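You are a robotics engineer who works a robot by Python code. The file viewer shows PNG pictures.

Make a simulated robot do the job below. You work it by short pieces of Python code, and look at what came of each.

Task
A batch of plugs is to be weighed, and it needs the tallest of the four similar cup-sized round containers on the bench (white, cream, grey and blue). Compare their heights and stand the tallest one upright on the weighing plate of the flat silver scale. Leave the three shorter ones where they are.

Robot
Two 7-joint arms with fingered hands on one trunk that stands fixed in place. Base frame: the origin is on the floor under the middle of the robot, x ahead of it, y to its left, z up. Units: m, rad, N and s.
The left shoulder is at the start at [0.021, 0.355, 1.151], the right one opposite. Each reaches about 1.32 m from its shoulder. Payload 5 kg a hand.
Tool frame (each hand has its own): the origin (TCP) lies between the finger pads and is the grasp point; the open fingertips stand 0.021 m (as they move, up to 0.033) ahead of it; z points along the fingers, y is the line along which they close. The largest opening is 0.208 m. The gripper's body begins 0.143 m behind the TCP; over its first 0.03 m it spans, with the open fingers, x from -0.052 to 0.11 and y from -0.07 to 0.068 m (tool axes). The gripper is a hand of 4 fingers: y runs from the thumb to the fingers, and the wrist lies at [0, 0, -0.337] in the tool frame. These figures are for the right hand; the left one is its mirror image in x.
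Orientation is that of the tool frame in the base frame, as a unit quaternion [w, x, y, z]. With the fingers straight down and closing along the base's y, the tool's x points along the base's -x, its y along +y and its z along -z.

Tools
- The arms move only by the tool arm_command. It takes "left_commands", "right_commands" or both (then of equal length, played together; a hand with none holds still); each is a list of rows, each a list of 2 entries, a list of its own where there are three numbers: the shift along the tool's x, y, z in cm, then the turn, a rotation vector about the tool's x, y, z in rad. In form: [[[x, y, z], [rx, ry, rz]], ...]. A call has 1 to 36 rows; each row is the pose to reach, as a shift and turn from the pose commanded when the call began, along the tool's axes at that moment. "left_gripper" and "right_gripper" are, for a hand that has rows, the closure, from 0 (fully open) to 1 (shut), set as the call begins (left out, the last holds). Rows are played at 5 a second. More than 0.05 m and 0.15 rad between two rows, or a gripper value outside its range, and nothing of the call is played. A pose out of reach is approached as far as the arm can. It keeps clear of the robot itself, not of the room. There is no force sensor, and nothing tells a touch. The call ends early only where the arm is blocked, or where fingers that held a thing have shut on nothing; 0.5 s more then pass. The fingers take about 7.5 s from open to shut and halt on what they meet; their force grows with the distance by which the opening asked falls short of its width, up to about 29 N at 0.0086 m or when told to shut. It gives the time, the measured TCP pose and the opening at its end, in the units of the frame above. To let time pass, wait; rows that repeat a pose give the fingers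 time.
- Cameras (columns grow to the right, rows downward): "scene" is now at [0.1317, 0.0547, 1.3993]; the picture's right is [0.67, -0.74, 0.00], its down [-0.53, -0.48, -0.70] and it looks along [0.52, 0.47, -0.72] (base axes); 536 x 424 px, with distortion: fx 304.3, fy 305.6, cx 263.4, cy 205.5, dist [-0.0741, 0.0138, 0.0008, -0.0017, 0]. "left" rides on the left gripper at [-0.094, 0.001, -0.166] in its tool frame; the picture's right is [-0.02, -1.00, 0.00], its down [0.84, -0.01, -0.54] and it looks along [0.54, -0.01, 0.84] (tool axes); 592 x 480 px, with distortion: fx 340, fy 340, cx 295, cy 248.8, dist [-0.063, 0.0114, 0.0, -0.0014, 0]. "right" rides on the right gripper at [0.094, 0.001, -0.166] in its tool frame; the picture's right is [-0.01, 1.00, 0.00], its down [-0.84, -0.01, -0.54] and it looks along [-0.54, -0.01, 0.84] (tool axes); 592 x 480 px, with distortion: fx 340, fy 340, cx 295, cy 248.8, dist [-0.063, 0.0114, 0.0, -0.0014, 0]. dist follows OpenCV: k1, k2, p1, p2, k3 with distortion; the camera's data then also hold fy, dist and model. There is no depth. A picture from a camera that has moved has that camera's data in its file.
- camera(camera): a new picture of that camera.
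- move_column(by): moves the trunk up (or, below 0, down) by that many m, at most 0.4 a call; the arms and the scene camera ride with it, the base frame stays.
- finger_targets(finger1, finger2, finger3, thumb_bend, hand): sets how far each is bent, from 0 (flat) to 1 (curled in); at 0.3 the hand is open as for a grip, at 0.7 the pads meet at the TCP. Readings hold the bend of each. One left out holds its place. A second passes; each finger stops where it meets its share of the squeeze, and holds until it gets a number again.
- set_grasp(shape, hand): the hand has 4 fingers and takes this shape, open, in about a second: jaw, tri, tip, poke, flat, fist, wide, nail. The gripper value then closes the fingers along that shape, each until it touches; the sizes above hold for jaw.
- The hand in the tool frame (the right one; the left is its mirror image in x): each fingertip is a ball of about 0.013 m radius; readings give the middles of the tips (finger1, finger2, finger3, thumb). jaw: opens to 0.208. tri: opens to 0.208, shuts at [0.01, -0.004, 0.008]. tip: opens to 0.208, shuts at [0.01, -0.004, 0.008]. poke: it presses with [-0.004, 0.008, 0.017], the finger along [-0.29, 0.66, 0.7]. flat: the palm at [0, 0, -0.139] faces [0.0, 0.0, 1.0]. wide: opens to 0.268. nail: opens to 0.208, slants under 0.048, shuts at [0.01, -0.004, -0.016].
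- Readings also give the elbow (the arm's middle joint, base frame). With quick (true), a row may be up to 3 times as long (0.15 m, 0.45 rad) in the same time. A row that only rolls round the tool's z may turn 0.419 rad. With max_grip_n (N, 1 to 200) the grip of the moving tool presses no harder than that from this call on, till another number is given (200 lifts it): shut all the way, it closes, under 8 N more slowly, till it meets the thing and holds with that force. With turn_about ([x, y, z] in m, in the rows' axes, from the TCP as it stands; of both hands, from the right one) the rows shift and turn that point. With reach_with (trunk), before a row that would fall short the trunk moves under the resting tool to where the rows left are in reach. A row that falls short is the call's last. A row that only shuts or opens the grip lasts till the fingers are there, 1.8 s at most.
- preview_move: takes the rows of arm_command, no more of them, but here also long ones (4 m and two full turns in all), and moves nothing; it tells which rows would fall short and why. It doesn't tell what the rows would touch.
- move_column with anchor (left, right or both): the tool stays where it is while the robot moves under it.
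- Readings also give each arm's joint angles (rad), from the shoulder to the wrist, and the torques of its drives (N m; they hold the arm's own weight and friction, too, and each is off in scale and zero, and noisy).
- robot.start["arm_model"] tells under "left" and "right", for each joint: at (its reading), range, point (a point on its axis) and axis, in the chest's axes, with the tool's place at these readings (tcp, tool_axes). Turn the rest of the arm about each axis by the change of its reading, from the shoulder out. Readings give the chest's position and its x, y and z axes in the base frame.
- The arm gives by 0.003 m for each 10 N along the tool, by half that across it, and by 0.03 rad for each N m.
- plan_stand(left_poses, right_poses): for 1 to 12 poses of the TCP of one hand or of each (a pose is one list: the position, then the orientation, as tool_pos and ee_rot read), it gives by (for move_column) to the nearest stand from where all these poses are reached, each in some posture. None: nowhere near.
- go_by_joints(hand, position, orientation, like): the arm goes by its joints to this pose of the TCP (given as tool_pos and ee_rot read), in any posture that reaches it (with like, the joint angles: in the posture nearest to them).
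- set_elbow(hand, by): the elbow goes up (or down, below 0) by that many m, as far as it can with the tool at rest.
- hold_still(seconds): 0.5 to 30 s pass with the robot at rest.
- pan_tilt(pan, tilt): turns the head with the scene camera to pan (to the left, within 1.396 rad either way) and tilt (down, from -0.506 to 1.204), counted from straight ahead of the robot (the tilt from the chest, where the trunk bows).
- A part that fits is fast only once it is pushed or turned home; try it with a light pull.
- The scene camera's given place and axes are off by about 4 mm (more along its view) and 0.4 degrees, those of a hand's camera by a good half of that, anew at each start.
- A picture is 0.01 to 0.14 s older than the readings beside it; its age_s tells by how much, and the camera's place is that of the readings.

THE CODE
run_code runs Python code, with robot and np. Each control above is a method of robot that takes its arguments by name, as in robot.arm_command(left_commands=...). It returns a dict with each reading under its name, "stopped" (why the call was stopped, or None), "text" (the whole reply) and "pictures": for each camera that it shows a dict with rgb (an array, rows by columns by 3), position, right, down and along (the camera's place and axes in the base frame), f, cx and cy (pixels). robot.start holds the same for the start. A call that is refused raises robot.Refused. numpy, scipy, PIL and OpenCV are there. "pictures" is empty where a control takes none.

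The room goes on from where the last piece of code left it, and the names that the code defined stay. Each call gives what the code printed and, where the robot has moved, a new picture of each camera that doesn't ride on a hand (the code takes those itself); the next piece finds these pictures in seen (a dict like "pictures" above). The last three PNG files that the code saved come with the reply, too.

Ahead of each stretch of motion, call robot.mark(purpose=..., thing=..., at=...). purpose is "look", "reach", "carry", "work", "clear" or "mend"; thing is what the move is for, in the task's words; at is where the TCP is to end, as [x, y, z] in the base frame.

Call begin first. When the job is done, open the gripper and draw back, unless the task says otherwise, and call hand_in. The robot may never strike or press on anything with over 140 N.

Request:
begin()

```text
The code runs in /workdir/runs/start0.
time: 0.0
left_tool_pos: [0.4806, 0.6129, 1.0051]
left_ee_rot: [0.0, -0.226, 0.974, 0.001]
left_width: 0.2078
left_shape: jaw
left_bend: [0.3, 0.3, 0.3, 0.3]
left_fingertips: [[-0.0289, 0.1169, 0.0077], [0.0297, 0.1168, 0.0082], [0.0293, -0.1163, 0.0075], [-0.0295, -0.1171, 0.0076]]
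left_joint angles: [-0.056, 1.881, 0.278, 2.082, -1.196, 1.599, -0.546]
left_joint torques: [27.59, 42.96, 22.64, -9.05, 0.05, 0.12, -0.26]
left_elbow: [0.0669, 0.8368, 1.3154]
right_tool_pos: [0.6737, -0.0009, 1.0442]
right_ee_rot: [0.0, -0.226, 0.974, 0.0]
right_width: 0.2079
right_shape: jaw
right_bend: [0.3, 0.3, 0.3, 0.3]
right_fingertips: [[0.0299, 0.1163, 0.0087], [-0.0286, 0.1163, 0.0084], [-0.029, -0.1166, 0.0091], [0.0283, -0.1174, 0.0078]]
right_joint angles: [1.958, 0.223, -1.635, 1.463, -1.199, 1.634, 2.356]
right_joint torques: [64.65, 6.83, 28.06, -13.85, 0.39, 0.46, 1.03]
right_elbow: [0.4926, -0.433, 1.3399]
trunk travel left (down, up): [-0.529, 0.092]
chest position: [0.0012, 0.0, 1.1507]
chest axes: [[1.0, 0.0, -0.0026], [0.0, 1.0, 0.0], [0.0026, 0.0, 1.0]]
head pan, tilt: [0.735, 0.798]
at 0 s; pictures: scene
```

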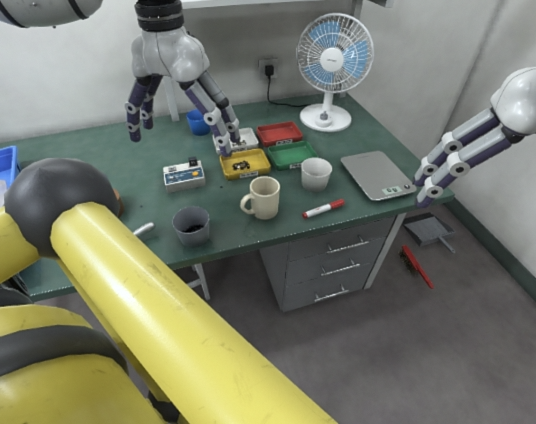

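```python
import cv2, json
from PIL import Image
print({k:v for k,v in robot.start.items() if k not in ('pictures','text')})
P={}
for c in ['scene','left','right']:
    r=robot.camera(camera=c)
    p=r['pictures'][c]; P[c]=p
    print(c,{k:v for k,v in p.items() if k!='rgb'})
    im=Image.fromarray(p['rgb']); im.resize((im.width*2,im.height*2),Image.LANCZOS).save(c+'0.png')
```

```text
{'stopped': None, 'time': 0.0, 'left_tool_pos': [0.4806, 0.6129, 1.0051], 'left_ee_rot': [0.0, -0.226, 0.974, 0.001], 'left_width': 0.2078, 'left_shape': 'jaw', 'left_bend': [0.3, 0.3, 0.3, 0.3], 'left_fingertips': [[-0.0289, 0.1169, 0.0077], [0.0297, 0.1168, 0.0082], [0.0293, -0.1163, 0.0075], [-0.0295, -0.1171, 0.0076]], 'left_joint angles': [-0.056, 1.881, 0.278, 2.082, -1.196, 1.599, -0.546], 'left_joint torques': [27.59, 42.96, 22.64, -9.05, 0.05, 0.12, -0.26], 'left_elbow': [0.0669, 0.8368, 1.3154], 'right_tool_pos': [0.6737, -0.0009, 1.0442], 'right_ee_rot': [0.0, -0.226, 0.974, 0.0], 'right_width': 0.2079, 'right_shape': 'jaw', 'right_bend': [0.3, 0.3, 0.3, 0.3], 'right_fingertips': [[0.0299, 0.1163, 0.0087], [-0.0286, 0.1163, 0.0084], [-0.029, -0.1166, 0.0091], [0.0283, -0.1174, 0.0078]], 'right_joint angles': [1.958, 0.223, -1.635, 1.463, -1.199, 1.634, 2.356], 'right_joint torques': [64.65, 6.83, 28.06, -13.85, 0.39, 0.46, 1.03], 'right_elbow': [0.4926, -0.433, 1.3399], 'trunk travel left (down, up)': [-0.529, 0.092], 'chest position': [0.0012, 0.0, 1.1507], 'chest axes': [[1.0, 0.0, -0.0026], [0.0, 1.0, 0.0], [0.0026, 0.0, 1.0]], 'head pan, tilt': [0.735, 0.798], 'arm_model': {'left': {'at': [-0.05533, 1.88181, 0.27698, 2.082, -1.19573, 1.59925, -0.54699], 'range': [[-1.15192, 2.96706], [-0.40143, 2.56563], [-2.56563, 2.56563], [0.03491, 2.51327], [-2.86234, 2.86234], [-2.00713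, 2.00713], [-3.00197, 3.00197]], 'point': [[0.02, 0.2686, 0.0], [0.02, 0.3553, 0.0], [0.0226, 0.5009, 0.0467], [0.0649, 0.8374, 0.1634], [0.2099, 0.7856, 0.1817], [0.4792, 0.6133, 0.1915], [0.4793, 0.6133, 0.1365]], 'axis': [[0.0, -1.0, 0.0], [0.9985, 0.0, -0.0553], [-0.0169, -0.952, -0.3055], [0.2224, 0.2943, -0.9295], [-0.8419, 0.5388, -0.0308], [0.539, 0.8423, 0.0015], [-0.0028, 0.0, 1.0]], 'slides': [False, False, False, False, False, False, False], 'tcp': [0.4802, 0.6133, -0.1456], 'tool_axes': [[-0.8985, -0.4391, -0.0026], [-0.4391, 0.8985, -0.0013], [0.0028, 0.0, -1.0]]}, 'right': {'at': [1.95878, 0.22305, -1.63468, 1.46276, -1.19939, 1.63398, 2.35654], 'range': [[-1.15192, 2.96706], [-0.40143, 2.56563], [-2.56563, 2.56563], [0.03491, 2.51327], [-2.86234, 2.86234], [-2.00713, 2.00713], [-3.00197, 3.00197]], 'point': [[0.02, -0.2686, 0.0], [0.02, -0.3553, 0.0], [0.1581, -0.3891, 0.0564], [0.4886, -0.4318, 0.1889], [0.5699, -0.3018, 0.2121], [0.6736, 0.0, 0.2326], [0.6738, 0.0, 0.1776]], 'axis': [[0.0, -1.0, 0.0], [0.3784, 0.0, -0.9257], [0.9027, -0.2211, 0.369], [-0.3645, 0.0623, 0.9291], [0.3245, 0.9437, 0.0641], [-0.9456, 0.3253, -0.0022], [0.0024, 0.0002, -1.0]], 'slides': [False, False, False, False, False, False, False], 'tcp': [0.6744, 0.0001, -0.1045], 'tool_axes': [[-0.8988, -0.4383, -0.0022], [-0.4383, 0.8988, -0.0009], [0.0024, 0.0002, -1.0]]}}}
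scene {'position': array([0.1317, 0.0547, 1.3993]), 'right': array([ 0.6706, -0.7419,  0.    ]), 'down': array([-0.531 , -0.48  , -0.6983]), 'along': array([ 0.5181,  0.4683, -0.7158]), 'f': 304.3, 'cx': 263.4, 'cy': 205.5, 'fy': 305.6, 'dist': array([-0.0741,  0.0138,  0.0008, -0.0017,  0.    ]), 'model': 'radial', 'age_s': 0.042}
left {'position': array([0.5625, 0.6579, 1.1684]), 'right': array([ 4.506e-01, -8.928e-01, -4.000e-04]), 'down': array([-0.7525, -0.38  ,  0.538 ]), 'along': array([-0.4804, -0.2421, -0.843 ]), 'f': 340.0, 'cx': 295.0, 'cy': 248.8, 'fy': 340.0, 'dist': array([-0.063 ,  0.0114,  0.    , -0.0014,  0.    ]), 'model': 'radial', 'age_s': 0.02}
right {'position': array([ 0.5882, -0.0402,  1.2099]), 'right': array([-4.258e-01,  9.048e-01,  2.000e-04]), 'down': array([0.7627, 0.3588, 0.5381]), 'along': array([ 0.4868,  0.2293, -0.8429]), 'f': 340.0, 'cx': 295.0, 'cy': 248.8, 'fy': 340.0, 'dist': array([-0.063 ,  0.0114,  0.    , -0.0014,  0.    ]), 'model': 'radial', 'age_s': 0.029}
at 0 s; pictures: scene0.png, left0.png, right0.png
```

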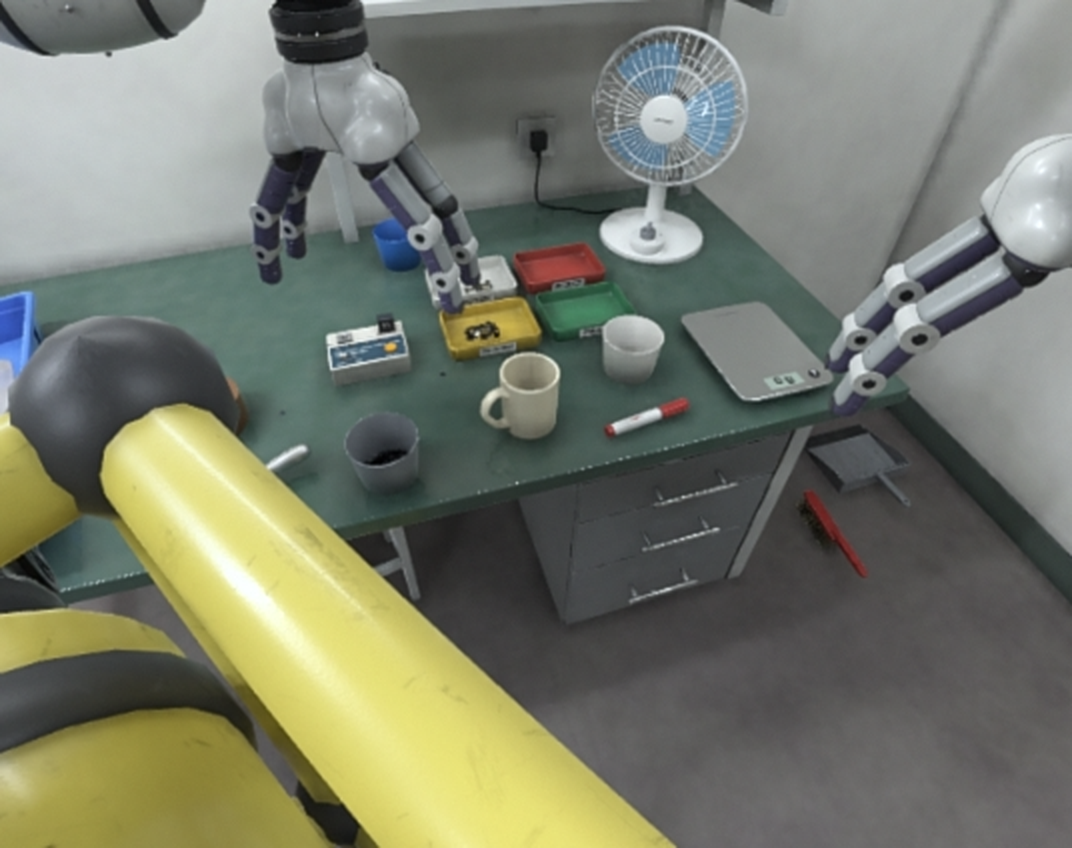

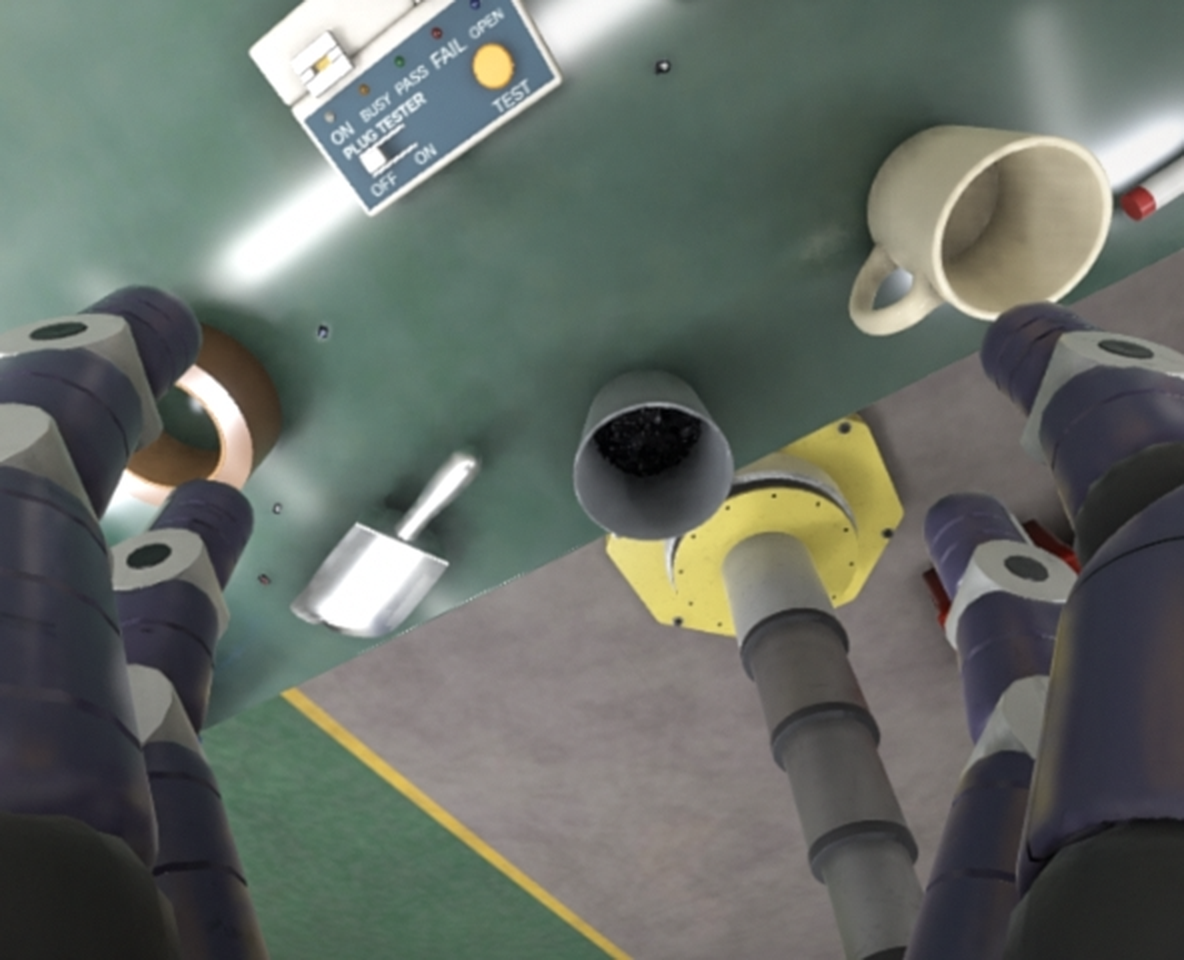

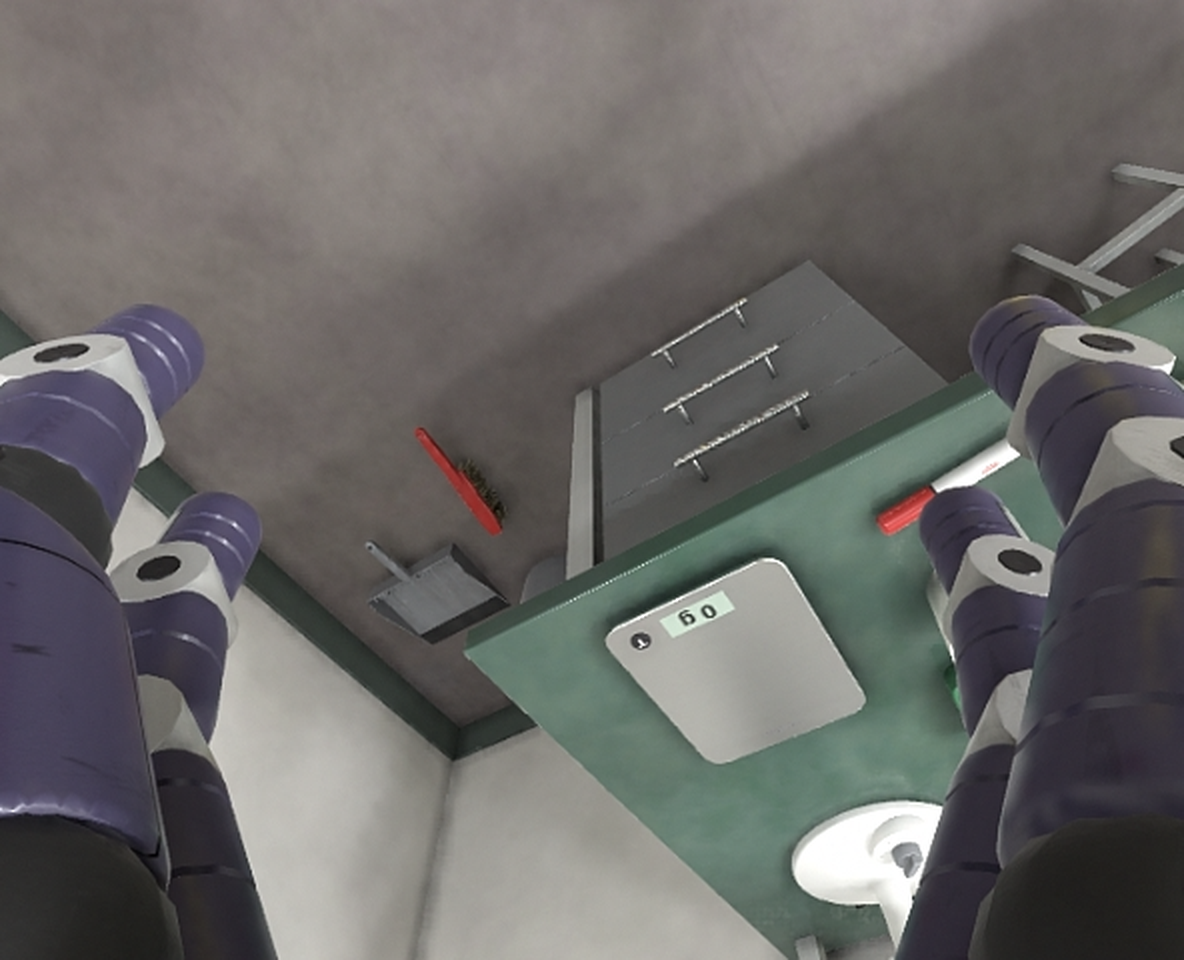

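```python
def K(p): return np.array([[p['f'],0,p['cx']],[0,p['fy'],p['cy']],[0,0,1.]])
def Rm(p): return np.array([p['right'],p['down'],p['along']],float)
def ray(p,u,v):
    n=cv2.undistortPoints(np.array([[[u,v]]],float),K(p),np.array(p['dist'],float))[0,0]
    d=Rm(p).T@np.array([n[0],n[1],1]); return d/np.linalg.norm(d)
def proj(p,X):
    X=np.atleast_2d(np.array(X,float)); c=(X-p['position'])@Rm(p).T
    return cv2.projectPoints(c,np.zeros(3),np.zeros(3),K(p),np.array(p['dist'],float))[0][:,0]
def onz(p,u,v,z):
    d=ray(p,u,v); return p['position']+d*(z-p['position'][2])/d[2]
def tri(*obs):
    A=np.zeros((3,3));b=np.zeros(3)
    for p,u,v in obs:
        d=ray(p,u,v);M=np.eye(3)-np.outer(d,d);A+=M;b+=M@p['position']
    X=np.linalg.solve(A,b)
    return X,[np.round(proj(p,X)[0]-[u,v],1) for p,u,v in obs]
def crop(p,x0,y0,x1,y1,s,name,curves=()):
    im=cv2.resize(p['rgb'][y0:y1,x0:x1],None,fx=s,fy=s,interpolation=cv2.INTER_CUBIC).copy()
    for c in curves:
        q=proj(p,c); q=(q-[x0,y0]+.5)*s-.5
        for a in q: cv2.circle(im,(int(round(a[0])),int(round(a[1]))),1,(255,0,0),-1)
    Image.fromarray(im).save(name)
S,L,R=P['scene'],P['left'],P['right']
h=lambda u,v:((u+.5)/2-.5,(v+.5)/2-.5)
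print('speck',tri((S,*h(442,374)),(L,*h(662,67))))
print('speck',tri((S,*h(282,412)),(L,*h(323,331))))
print('button',tri((S,*h(391,347)),(L,*h(493,65))))
print('T',tri((S,*h(814,373)),(R,*h(640,640))))
print('disp',tri((S,*h(784,381)),(R,*h(698,614))))
print('markerend',tri((S,*h(610,430)),(L,*h(1135,204))))
print('corner',tri((S,*h(908,388)),(R,*h(466,652))))
crop(S,160,140,350,260,6,'a.png')
crop(S,170,95,240,150,14,'b.png')
crop(S,325,135,435,215,10,'c.png')
```

```text
speck (array([0.57681038, 0.62979318, 0.75268165]), [array([ 2.2, -0.5]), array([-5.9,  3.8])])
speck (array([0.35600729, 0.74997603, 0.74851767]), [array([1.3, 0.3]), array([-2.8,  1.3])])
button (array([0.54035284, 0.70522814, 0.78676401]), [array([ 1.9, -0.1]), array([-5.3,  3.1])])
T (array([0.97360148, 0.1920342 , 0.75298545]), [array([0. , 0.1]), array([0.1, 0.2])])
disp (array([0.91860735, 0.22054514, 0.75726412]), [array([-0.1, -0.4]), array([-0.3, -0.6])])
markerend (array([0.64778729, 0.35711761, 0.76578019]), [array([ 1.5, -1. ]), array([-5.2,  2.1])])
corner (array([1.09839758, 0.06112282, 0.71400815]), [array([0.3, 0.6]), array([0.5, 0.9])])
at 0 s; pictures: a.png, b.png, c.png
```

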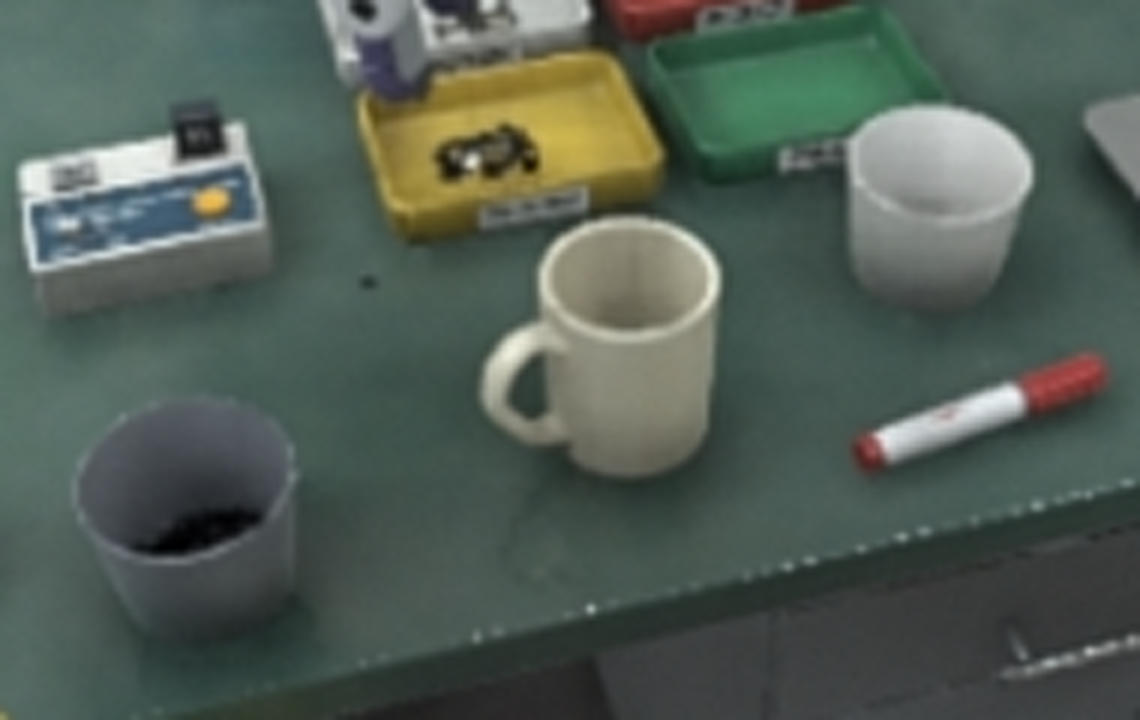

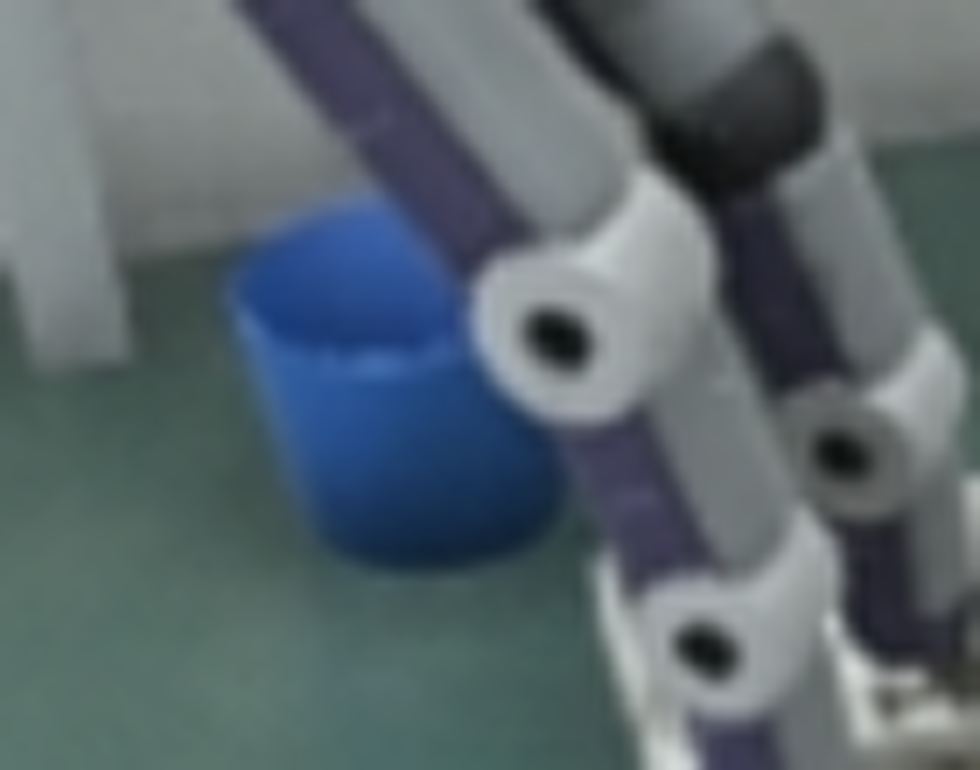

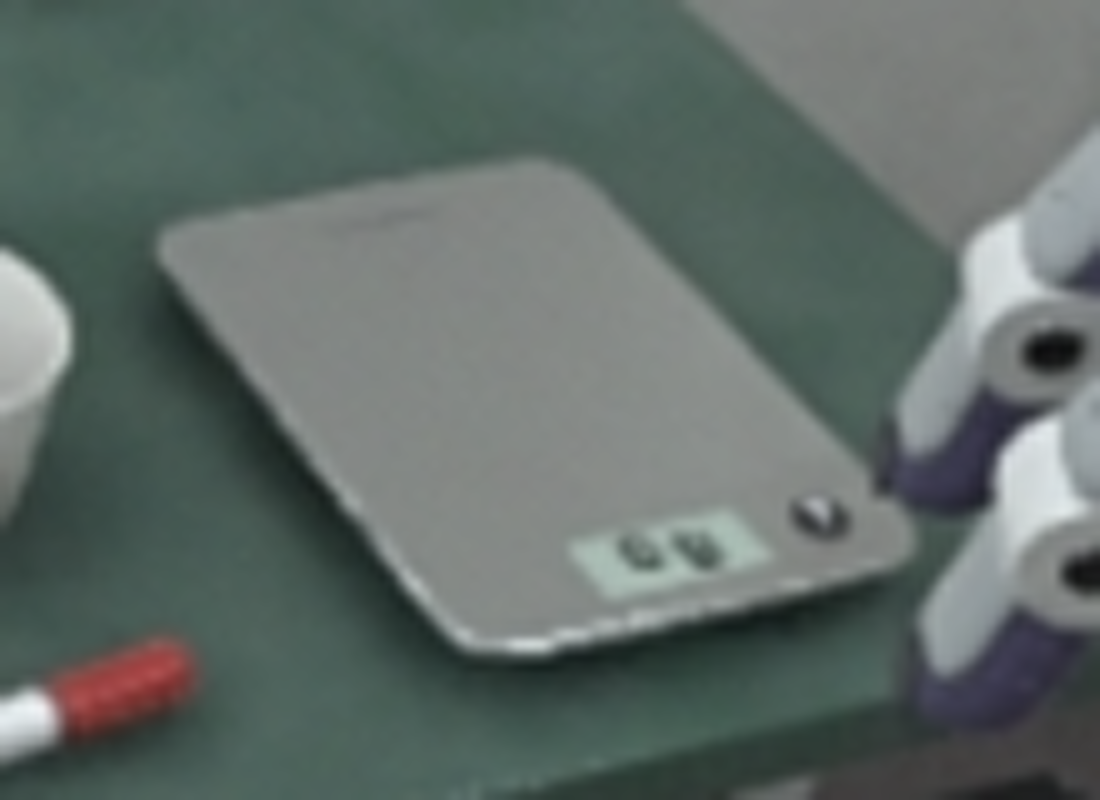

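```python
crop(S,235,170,290,226,16,'a.png')
crop(S,292,150,340,198,18,'b.png')
crop(S,165,200,218,253,17,'c.png')
```

```text
at 0 s; pictures: a.png, b.png, c.png
```

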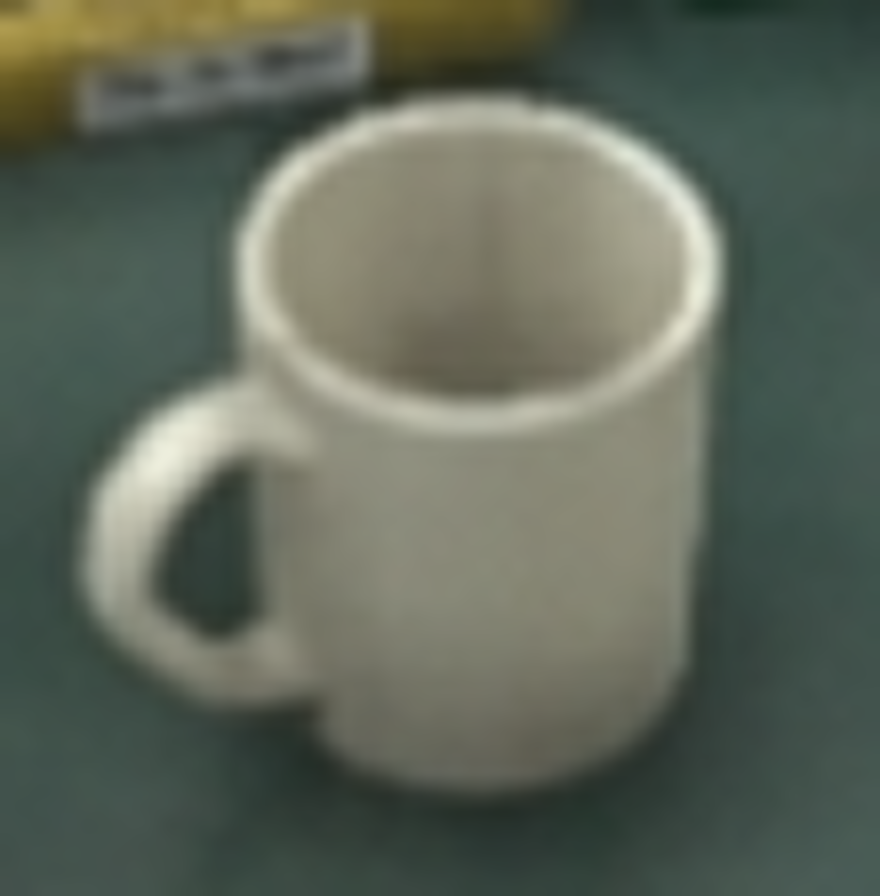

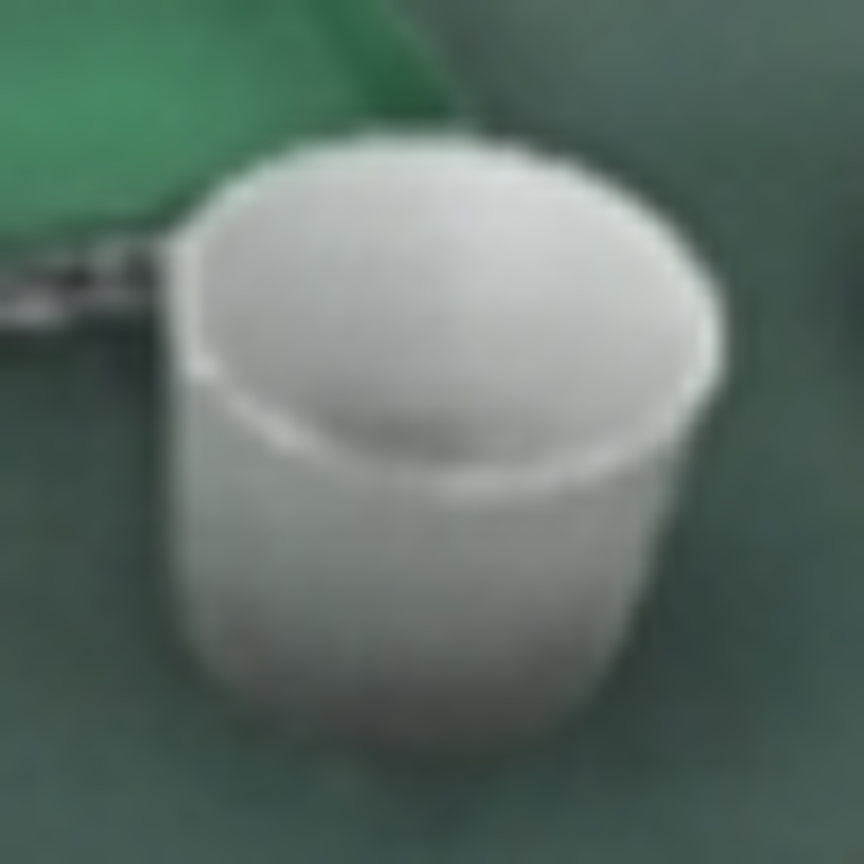

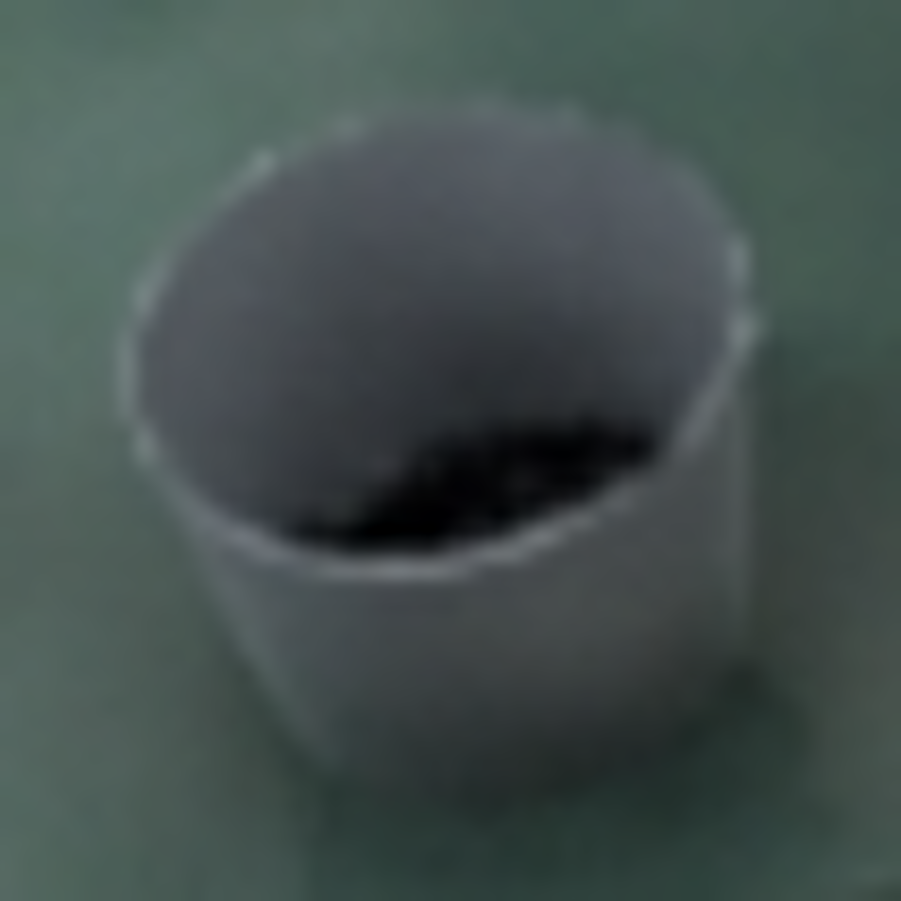

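```python
from scipy.optimize import least_squares
def cp(pts,x0,y0,s): return (np.array(pts,float)+.5)/s-.5+[x0,y0]
th=np.linspace(0,2*np.pi,721)
def circ(x,y,z,r,n=721):
    t=np.linspace(0,2*np.pi,n); return np.c_[x+r*np.cos(t),y+r*np.sin(t),np.full(n,z)]
def dcur(q,pts):
    c=q.astype(np.float32).reshape(-1,1,2)
    # signed distance in float64
    out=[]
    a=q[:-1];b=q[1:];ab=b-a;l=(ab**2).sum(1)+1e-18
    for p in pts:
        t=np.clip(((p-a)*ab).sum(1)/l,0,1);d=np.linalg.norm(a+t[:,None]*ab-p,axis=1).min()
        out.append(d*(1 if cv2.pointPolygonTest(c,(float(p[0]),float(p[1])),False)<0 else -1))
    return np.array(out)
from scipy.spatial import ConvexHull
def hull(q):
    v=ConvexHull(q).vertices; return q[np.r_[v,v[0]]]
D={'cream':(cp([(238,265),(280,175),(370,113),(480,95),(600,122),(690,190),(722,265),(685,350),(590,415),(480,435),(370,415),(280,350)],235,170,16),
            cp([(325,735),(390,780),(480,797),(570,782),(640,738),(685,670),(700,520),(712,380),(256,530),(262,600)],235,170,16)),
   'white':(cp([(165,280),(210,195),(300,145),(410,128),(540,150),(660,215),(727,330),(690,420),(590,480),(480,498),(350,475),(240,420),(185,360)],292,150,18),
            cp([(170,450),(175,580),(200,670),(280,730),(430,765),(540,745),(605,680),(645,580),(680,470)],292,150,18)),
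   'grey':(cp([(120,370),(150,275),(260,160),(350,120),(480,100),(600,120),(700,180),(750,270),(750,345),(690,450),(560,540),(410,580),(270,555),(150,460)],165,200,17),
            cp([(200,570),(265,690),(330,770),(480,805),(600,785),(700,720),(748,630),(752,480)],165,200,17)),
   'blue':(cp([(225,290),(250,245),(300,212),(370,193),(245,328),(300,358),(370,368),(440,360)],170,95,14),
            cp([(255,380),(285,460),(315,530),(365,563),(430,573),(500,555),(550,520),(565,480)],170,95,14))}
F={}
for zt in (0.745,):
  for k,(rim,sil) in D.items():
    c=onz(S,*rim.mean(0),zt+.09)
    def res(x):
        a=proj(S,circ(x[0],x[1],zt+x[2],x[3]));b=proj(S,circ(x[0],x[1],zt,x[4]))
        return np.r_[dcur(a,rim),dcur(hull(np.r_[a,b]),sil)]
    o=least_squares(res,[c[0],c[1],.09,.04,.035],x_scale=.01,diff_step=1e-4)
    F[k]=o.x; print(zt,k,o.x.round(4),np.sqrt((o.fun**2).mean()).round(2))
crop(L,410,45,580,185,6,'a.png')
crop(R,285,265,450,395,6,'b.png')
```

```text
0.745 cream [0.5957 0.47   0.0935 0.0418 0.039 ] 0.23
0.745 white [0.787  0.428  0.0704 0.0486 0.0393] 0.18
0.745 grey [0.3934 0.5464 0.0681 0.048  0.0397] 0.19
0.745 blue [0.7476 0.9479 0.0713 0.0481 0.0359] 0.12
at 0 s; pictures: a.png, b.png
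```

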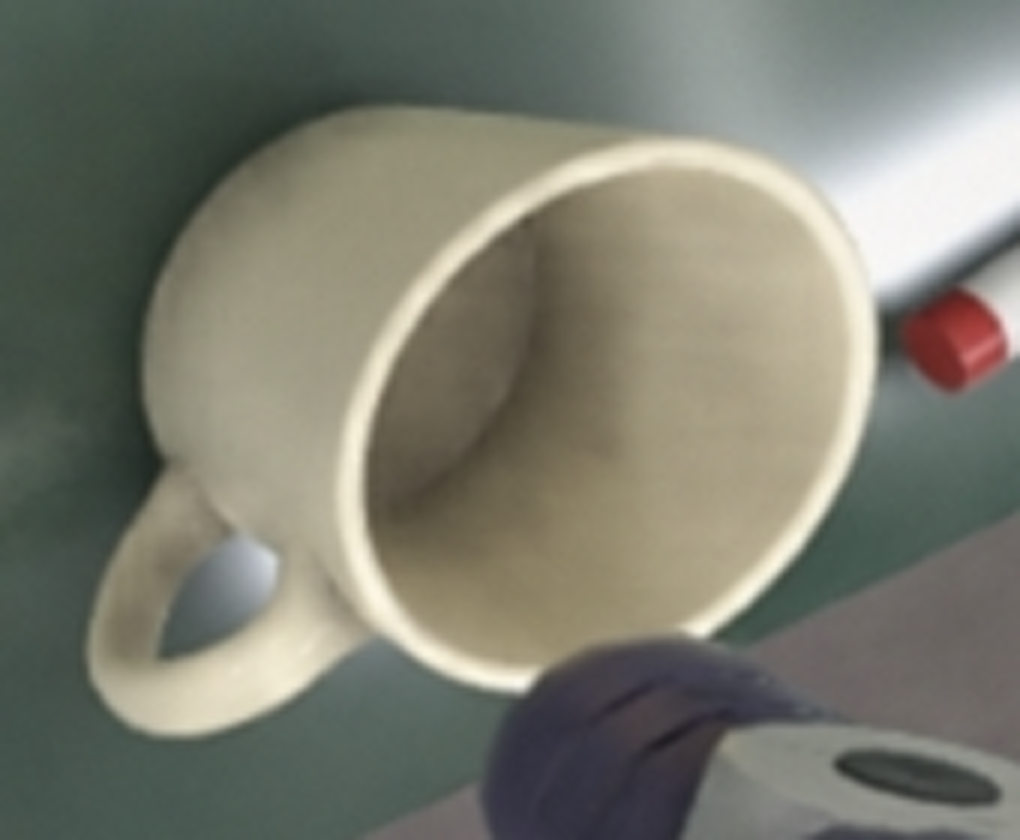

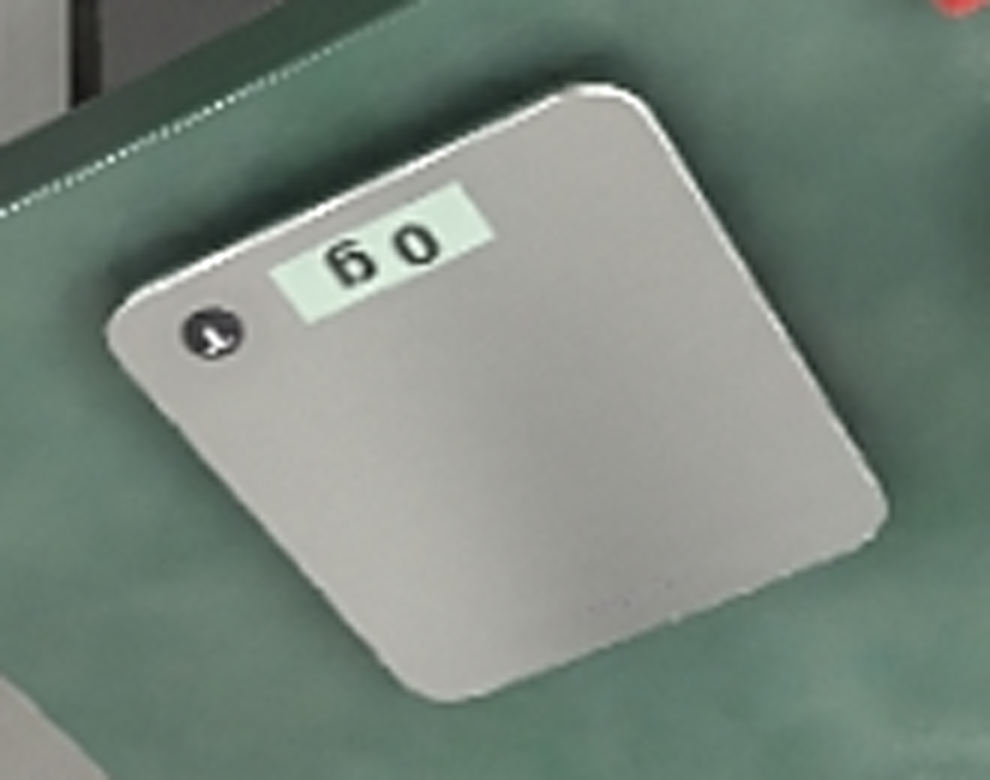

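```python
from scipy.spatial.transform import Rotation as Rot
def q2R(q): return Rot.from_quat([q[1],q[2],q[3],q[0]]).as_matrix()
def R2q(M):
    q=Rot.from_matrix(M).as_quat(); return [q[3],q[0],q[1],q[2]]
def ball(p,c,r=.013,n=40):
    d=c-p['position'];d/=np.linalg.norm(d);a=np.cross(d,[0.3,0.1,1]);a/=np.linalg.norm(a);b=np.cross(d,a)
    t=np.linspace(0,2*np.pi,n);return c+r*(np.outer(np.cos(t),a)+np.outer(np.sin(t),b))
st=robot.start
def tips(st,h): return np.array(st[h+'_tool_pos'])+np.array(st[h+'_fingertips'])@q2R(st[h+'_ee_rot']).T
crop(L,0,0,592,360,2,'a.png',[ball(L,c) for c in tips(st,'left')]+[circ(*F[k][:2],.745+F[k][2],F[k][3],60) for k in ('cream','grey')])
crop(R,0,100,592,480,2,'b.png',[ball(R,c) for c in tips(st,'right')])
crop(S,110,90,470,290,4,'c.png',[ball(S,c,n=16) for c in np.r_[tips(st,'left'),tips(st,'right')]])
for pt in [(95,315),(620,60),(900,525),(435,715)]:
    print(onz(R,*cp([pt],285,265,6)[0],.758).round(4))
for pt in [(935,560),(475,668),(140,235),(560,145)]:
    print(onz(S,*cp([pt],325,135,10)[0],.758).round(4))
print('handle',tri((S,*cp([(85,560)],235,170,16)[0]),(L,*cp([(125,725)],410,45,6)[0])))
print('fan',onz(S,326,118,.75))
```

```text
[0.978  0.1542 0.758 ]
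[0.8294 0.2447 0.758 ]
[0.952  0.4398 0.758 ]
[1.1035 0.35   0.758 ]
[0.9731 0.1554 0.758 ]
[0.8288 0.2427 0.758 ]
[0.9439 0.434  0.758 ]
[1.097  0.3488 0.758 ]
handle (array([0.51771236, 0.48032843, 0.8199047 ]), [array([ 2.3, -0.8]), array([-5.9,  2.6])])
fan [1.15720182 0.62708039 0.75      ]
at 0 s; pictures: a.png, b.png, c.png
```

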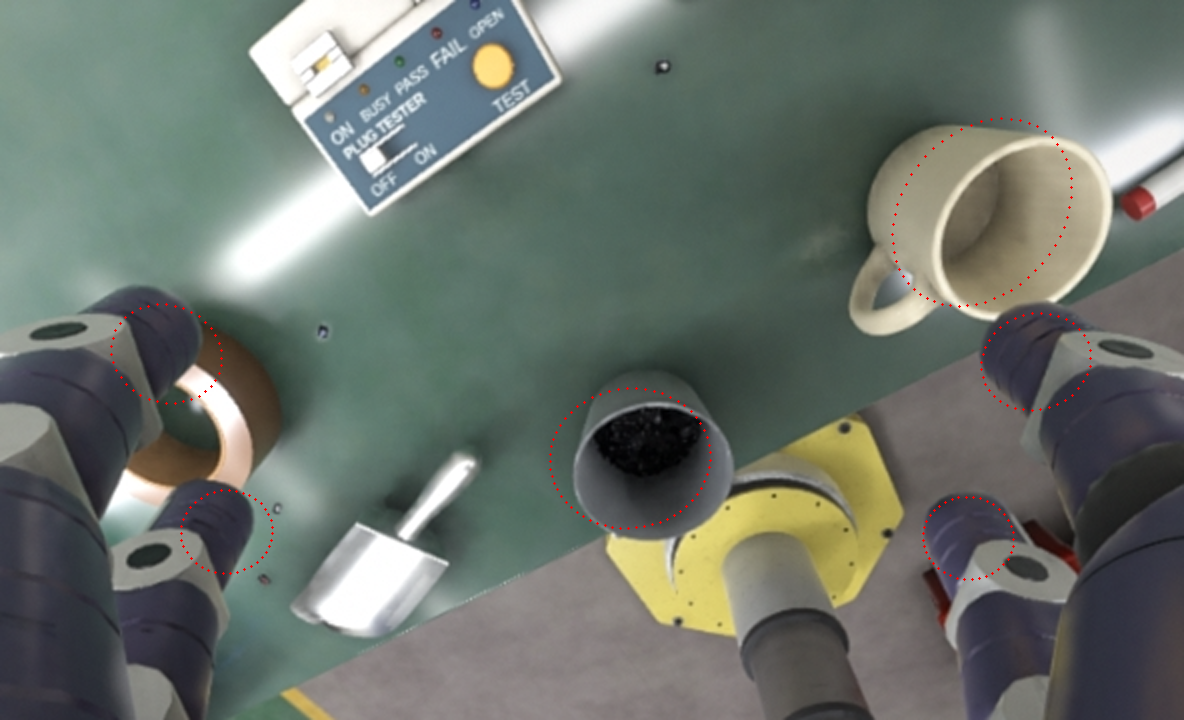

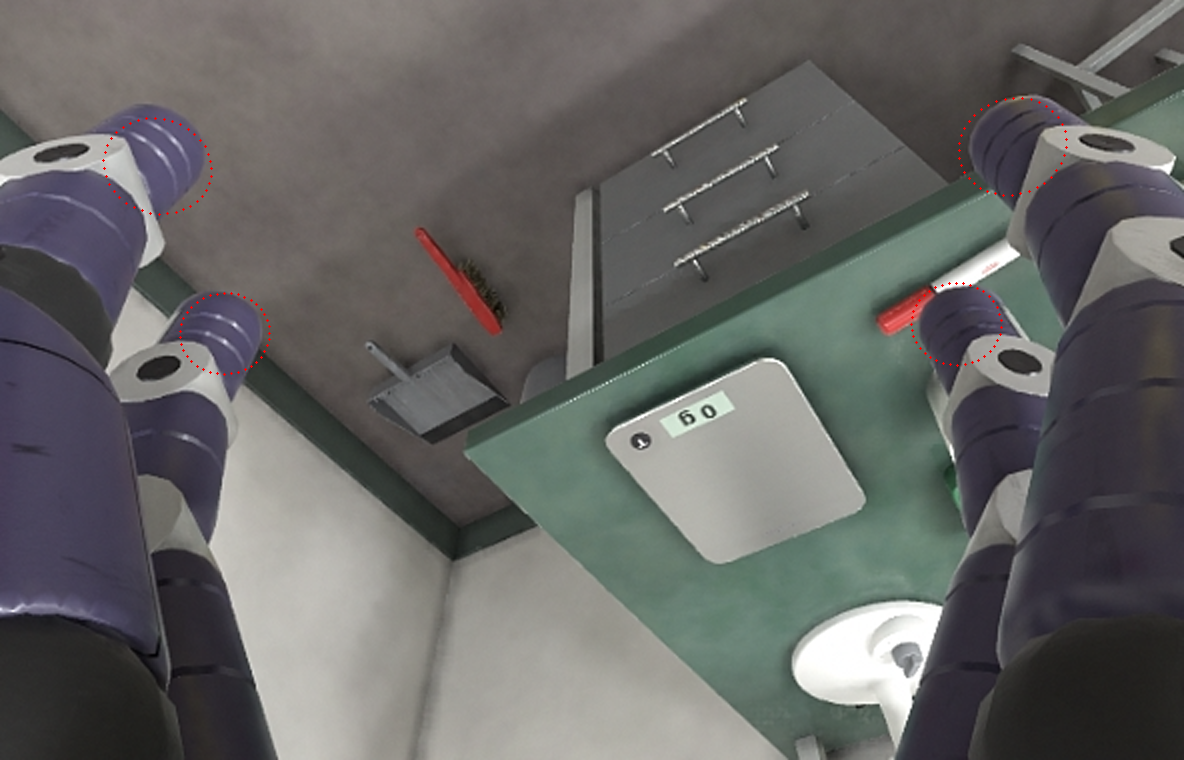

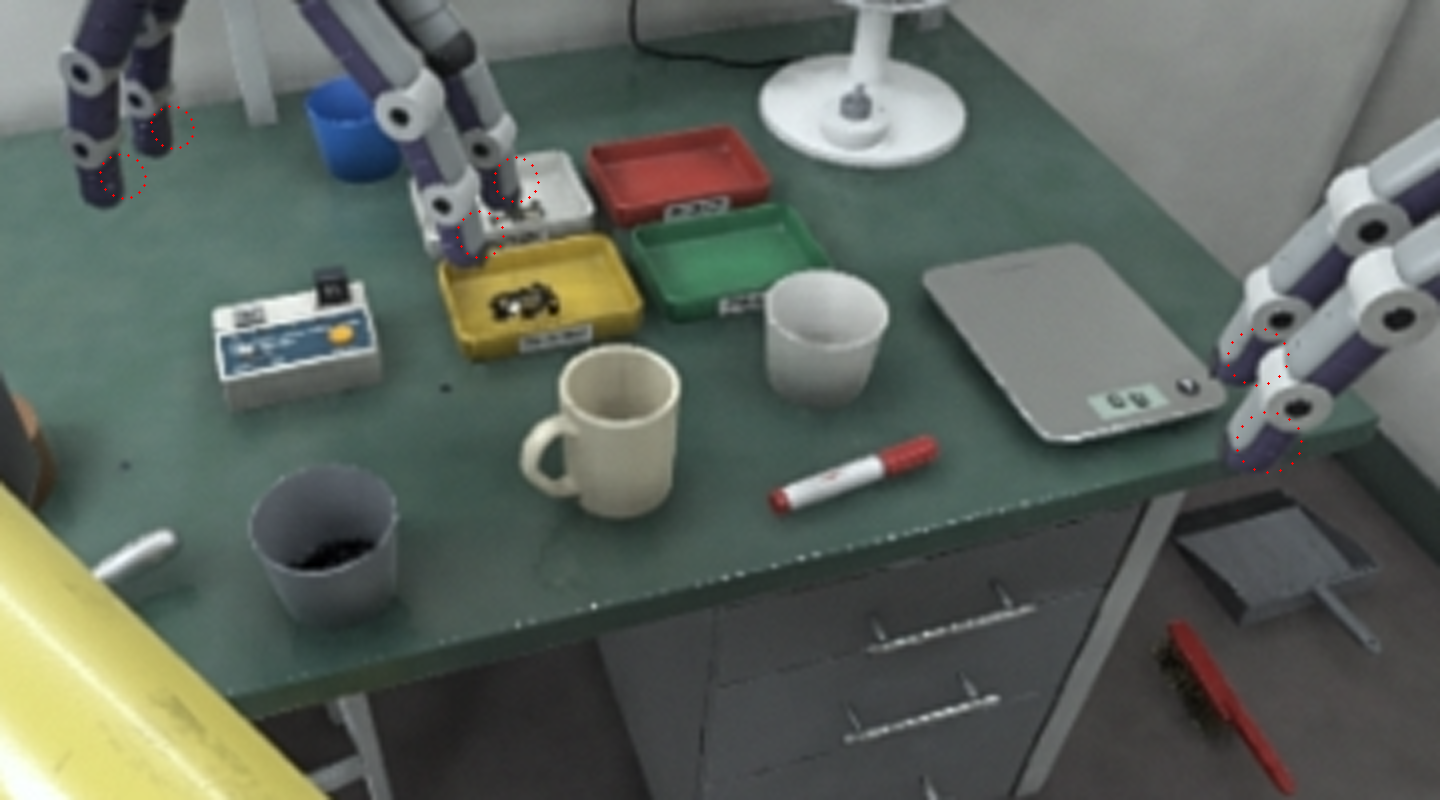

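```python
def adj(p,d):
    q=dict(p); M=Rm(p); q['position']=p['position']+M.T@d[:3]
    M2=Rot.from_rotvec(d[3:]).as_matrix()@M
    q['right'],q['down'],q['along']=M2; return q
tL,tR=tips(st,'left'),tips(st,'right')
oSL=cp([(153,137),(102,187),(463,245),(501,188)],110,90,4); oSR=cp([(1253,446),(1241,360)],110,90,4)
oL=cp([(146,335),(207,522),(970,535),(1035,352)],0,0,2)
oR=cp([(1024,144),(965,327),(218,332),(150,152)],0,100,2)
print(proj(L,tL)-oL,proj(R,tR)-oR)
rimL=cp([(335,490),(365,365),(440,250),(540,178),(670,138),(780,168),(850,250),(878,350),(855,480),(790,575),(720,628),(510,692),(420,665),(355,590)],410,45,6)
silL=cp([(600,128),(480,110),(380,105),(300,133),(220,200),(160,290),(142,365),(155,440)],410,45,6)
rimLg=cp([(574,470),(597,421),(652,402),(710,421),(734,470),(712,519),(655,540),(597,520)],0,0,2)
fe=[('S',h(442,374),'L',h(662,67),'t'),('S',h(282,412),'L',h(323,331),'t'),('S',cp([(211,202)],160,140,6)[0],'L',h(493,65),None),
    ('S',cp([(868,452)],160,140,6)[0],'L',cp([(932,358)],410,45,6)[0],None)]
for a,b in [((820,515),(212,333)),((568,545),(497,237)),((610,600),(459,181)),((775,555),(268,270)),((730,507),(310,325))]:
    fe.append(('S',cp([a],325,135,10)[0],'R',cp([b],285,265,6)[0],'s'))
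for a,b in [((935,560),(95,315)),((140,235),(900,525)),((560,148),(435,715))]:
    fe.append(('S',cp([a],325,135,10)[0],'R',cp([b],285,265,6)[0],'s'))
fe+= [('S',h(906,501),'R',h(370,546),'f'),('S',h(864,573),'R',h(420,431),None),('S',h(809,494),'R',h(497,531),None)]
edge={'S':cp([(230,692),(520,625),(595,606),(727,577),(830,552),(965,522)],110,90,4),
      'L':np.array([h(520,577),h(410,630),h(285,690),h(900,388),h(1150,265)]),
      'R':np.r_[cp([(5,212),(225,103),(330,48)],285,265,6),[h(880,444),h(960,403)]]}
cams0={'S':S,'L':L,'R':R}
X0=np.array([tri((cams0[a],*pa),(cams0[b],*pb))[0] for a,pa,b,pb,_ in fe])
def unpack(x): return {'S':adj(S,x[0:6]),'L':adj(L,x[6:12]),'R':adj(R,x[12:18])}
def resBA(x):
    C=unpack(x); zt,zs,ea,ed,sp=x[18:23]; m=x[23:28]; g=x[28:33]; X=x[33:].reshape(-1,3)
    r=[x[0:3]/[.004,.004,.008],x[3:6]/.008,x[6:9]/.003,x[9:12]/.006,x[12:15]/.003,x[15:18]/.006,[sp/.002]]
    yv=np.array([-.44,.898,0]); o=np.outer([1,1,-1,-1],yv)*sp
    r+=[(proj(C['S'],tL+o)-oSL).ravel()/.7,(proj(C['S'],(tR+o)[:2])-oSR).ravel()/1.,(proj(C['L'],tL+o)-oL).ravel()/2,(proj(C['R'],tR+o)-oR).ravel()/2]
    for (a,pa,b,pb,k),Xi in zip(fe,X):
        r+=[(proj(C[a],Xi)[0]-pa)/.5,(proj(C[b],Xi)[0]-pb)/.7]
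        if k=='t': r.append([(Xi[2]-zt-.002)/.001])
        if k=='s': r.append([(Xi[2]-zs)/.001])
    for k,pts in edge.items():
        r.append([(onz(C[k],*p,zt-.001)[:2]@[np.cos(ea),np.sin(ea)]-ed)/.002 for p in pts])
    for mm,obs in ((m,[('S',*D['cream']),('L',rimL,silL)]),(g,[('S',*D['grey']),('L',rimLg,None)])):
        for k,rim,sil in obs:
            a=proj(C[k],circ(mm[0],mm[1],zt+mm[2],mm[3],121));b=proj(C[k],circ(mm[0],mm[1],zt+.002,mm[4],121))
            r.append(dcur(a,rim)/.8)
            if sil is not None: r.append(dcur(hull(np.r_[a,b]),sil)/1.)
    return np.concatenate([np.ravel(i) for i in r])
x0=np.r_[np.zeros(18),.745,.76,1.05,.6,0,F['cream'],F['grey'],X0.ravel()]
def jac(f,x,e=1e-5):
    f0=f(x); return np.array([(f(x+e*np.eye(len(x))[i])-f0)/e for i in range(len(x))]).T
o=least_squares(resBA,x0,jac=lambda x:jac(resBA,x),x_scale=.01,loss='soft_l1',max_nfev=30)
xb=o.x; sd=np.sqrt(np.diag(np.linalg.inv(o.jac.T@o.jac)))
np.set_printoptions(suppress=True,precision=4,linewidth=150)
print(o.cost,len(o.fun)); print(xb[:18].reshape(3,6)); print(xb[18:33]); print(sd[18:33]); print(xb[33:].reshape(-1,3)); print(o.fun.round(1))
C=unpack(xb)
print('handle',tri((C['S'],*cp([(85,560)],235,170,16)[0]),(C['L'],*cp([(125,725)],410,45,6)[0])))
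```

```text
[[10.95003396  9.50970228]
 [10.25307218  4.72560614]
 [-1.55108302  1.35897797]
 [-0.4381254   4.92150192]] [[-6.67850773  1.42450958]
 [-5.00190492 -1.64250958]
 [ 3.74536379  0.65080443]
 [ 4.52034013  7.17791835]]
24.574493161147807 207
[[ 0.0022 -0.0009  0.0032 -0.0058 -0.0093 -0.0066]
 [ 0.0022  0.0025  0.0038  0.0009 -0.0021  0.0039]
 [-0.0011  0.0005  0.0035  0.0008 -0.0027  0.0021]]
[0.7617 0.7792 1.0154 0.5962 0.0008 0.595  0.4552 0.0932 0.0404 0.0379 0.3984 0.5313 0.0686 0.0463 0.0383]
[0.0018 0.0035 0.0035 0.0015 0.0006 0.0011 0.0009 0.0014 0.0003 0.0006 0.001  0.001  0.0013 0.0004 0.0013]
[[ 0.5791  0.6231  0.7634]
 [ 0.3641  0.7388  0.7636]
 [ 0.5424  0.6962  0.7994]
 [ 0.6464  0.3545  0.7698]
 [ 0.9522  0.1802  0.7792]
 [ 0.8855  0.2347  0.7793]
 [ 0.8722  0.2142  0.7792]
 [ 0.924   0.1832  0.7792]
 [ 0.9371  0.2039  0.7792]
 [ 0.9592  0.1456  0.7791]
 [ 0.9342  0.4169  0.7791]
 [ 1.0787  0.3317  0.7793]
 [ 1.5475 -0.0906  0.0761]
 [ 1.2371 -0.0783  0.0909]
 [ 1.4032  0.1323  0.065 ]]
[ 0.5 -0.2  0.4 -0.7 -1.2 -0.8  0.7  0.8  1.3  0.1 -0.3  0.7 -0.4  0.2  1.2  0.1 -0.5  0.3  0.4 -0.4 -0.3 -0.1 -0.4  0.5 -0.7 -0.3 -0.  -0.3  0.
 -0.3  0.2  0.2  1.1  0.7 -0.  -0.6 -0.9  0.5 -0.2 -0.2 -0.3 -0.1 -1.1  0.  -0.3 -0.1  2.1  0.  -0.5  0.   0.1 -0.2 -0.1 -0.1  0.1 -0.  -0.   0.2
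 -0.  -0.1  0.  -1.6  0.7  0.5 -0.1  0.2  0.5  0.2  0.3 -0.  -0.2  0.2 -0.1  0.1  0.1 -0.  -0.2 -0.1 -0.1  0.   0.2  0.8  0.2  0.5 -0.   0.1  0.1
  0.1  0.1 -0.   0.1 -0.7 -0.  -0.4 -0.1  0.2 -0.4  0.1 -0.3 -0.1 -0.5  0.2 -0.3  0.1  0.1  0.3  0.4  0.4  0.4  0.1  0.1  0.2  0.1 -0.4 -0.9 -0.6
 -0.8  0.5  0.2  0.7 -0.3 -0.2 -1.3 -0.4 -0.2 -0.   0.7  0.4  0.4  0.4 -0.  -0.5 -0.6  0.2  0.1  0.7  0.7  0.2 -0.3 -0.2 -0.2  0.3  0.6  0.5 -0.2
 -0.5 -0.1  0.1  0.  -0.2 -0.1 -0.1 -0.1  0.3  0.3  0.2  0.2  0.7 -0.2  0.2 -1.2 -1.9  0.1  2.2  1.7 -0.2 -1.  -0.3 -0.1  0.2  1.2  0.7 -0.5 -1.4
 -0.5  0.2  0.1  0.2  0.2  0.6  0.5  0.4  0.1 -0.1 -0.1  0.2  0.2  0.3  0.7  0.1 -0.3  0.2  0.2  0.1 -0.3  0.   0.1 -0.1 -0.2 -0.5  1.4 -0.2 -0.9
 -0.1  1.1 -0.3 -1.4]
handle (array([0.521 , 0.4768, 0.8256]), [array([ 0.2, -0.1]), array([-0.6,  0.3])])
at 0 s; pictures: none, as the robot has not moved
```

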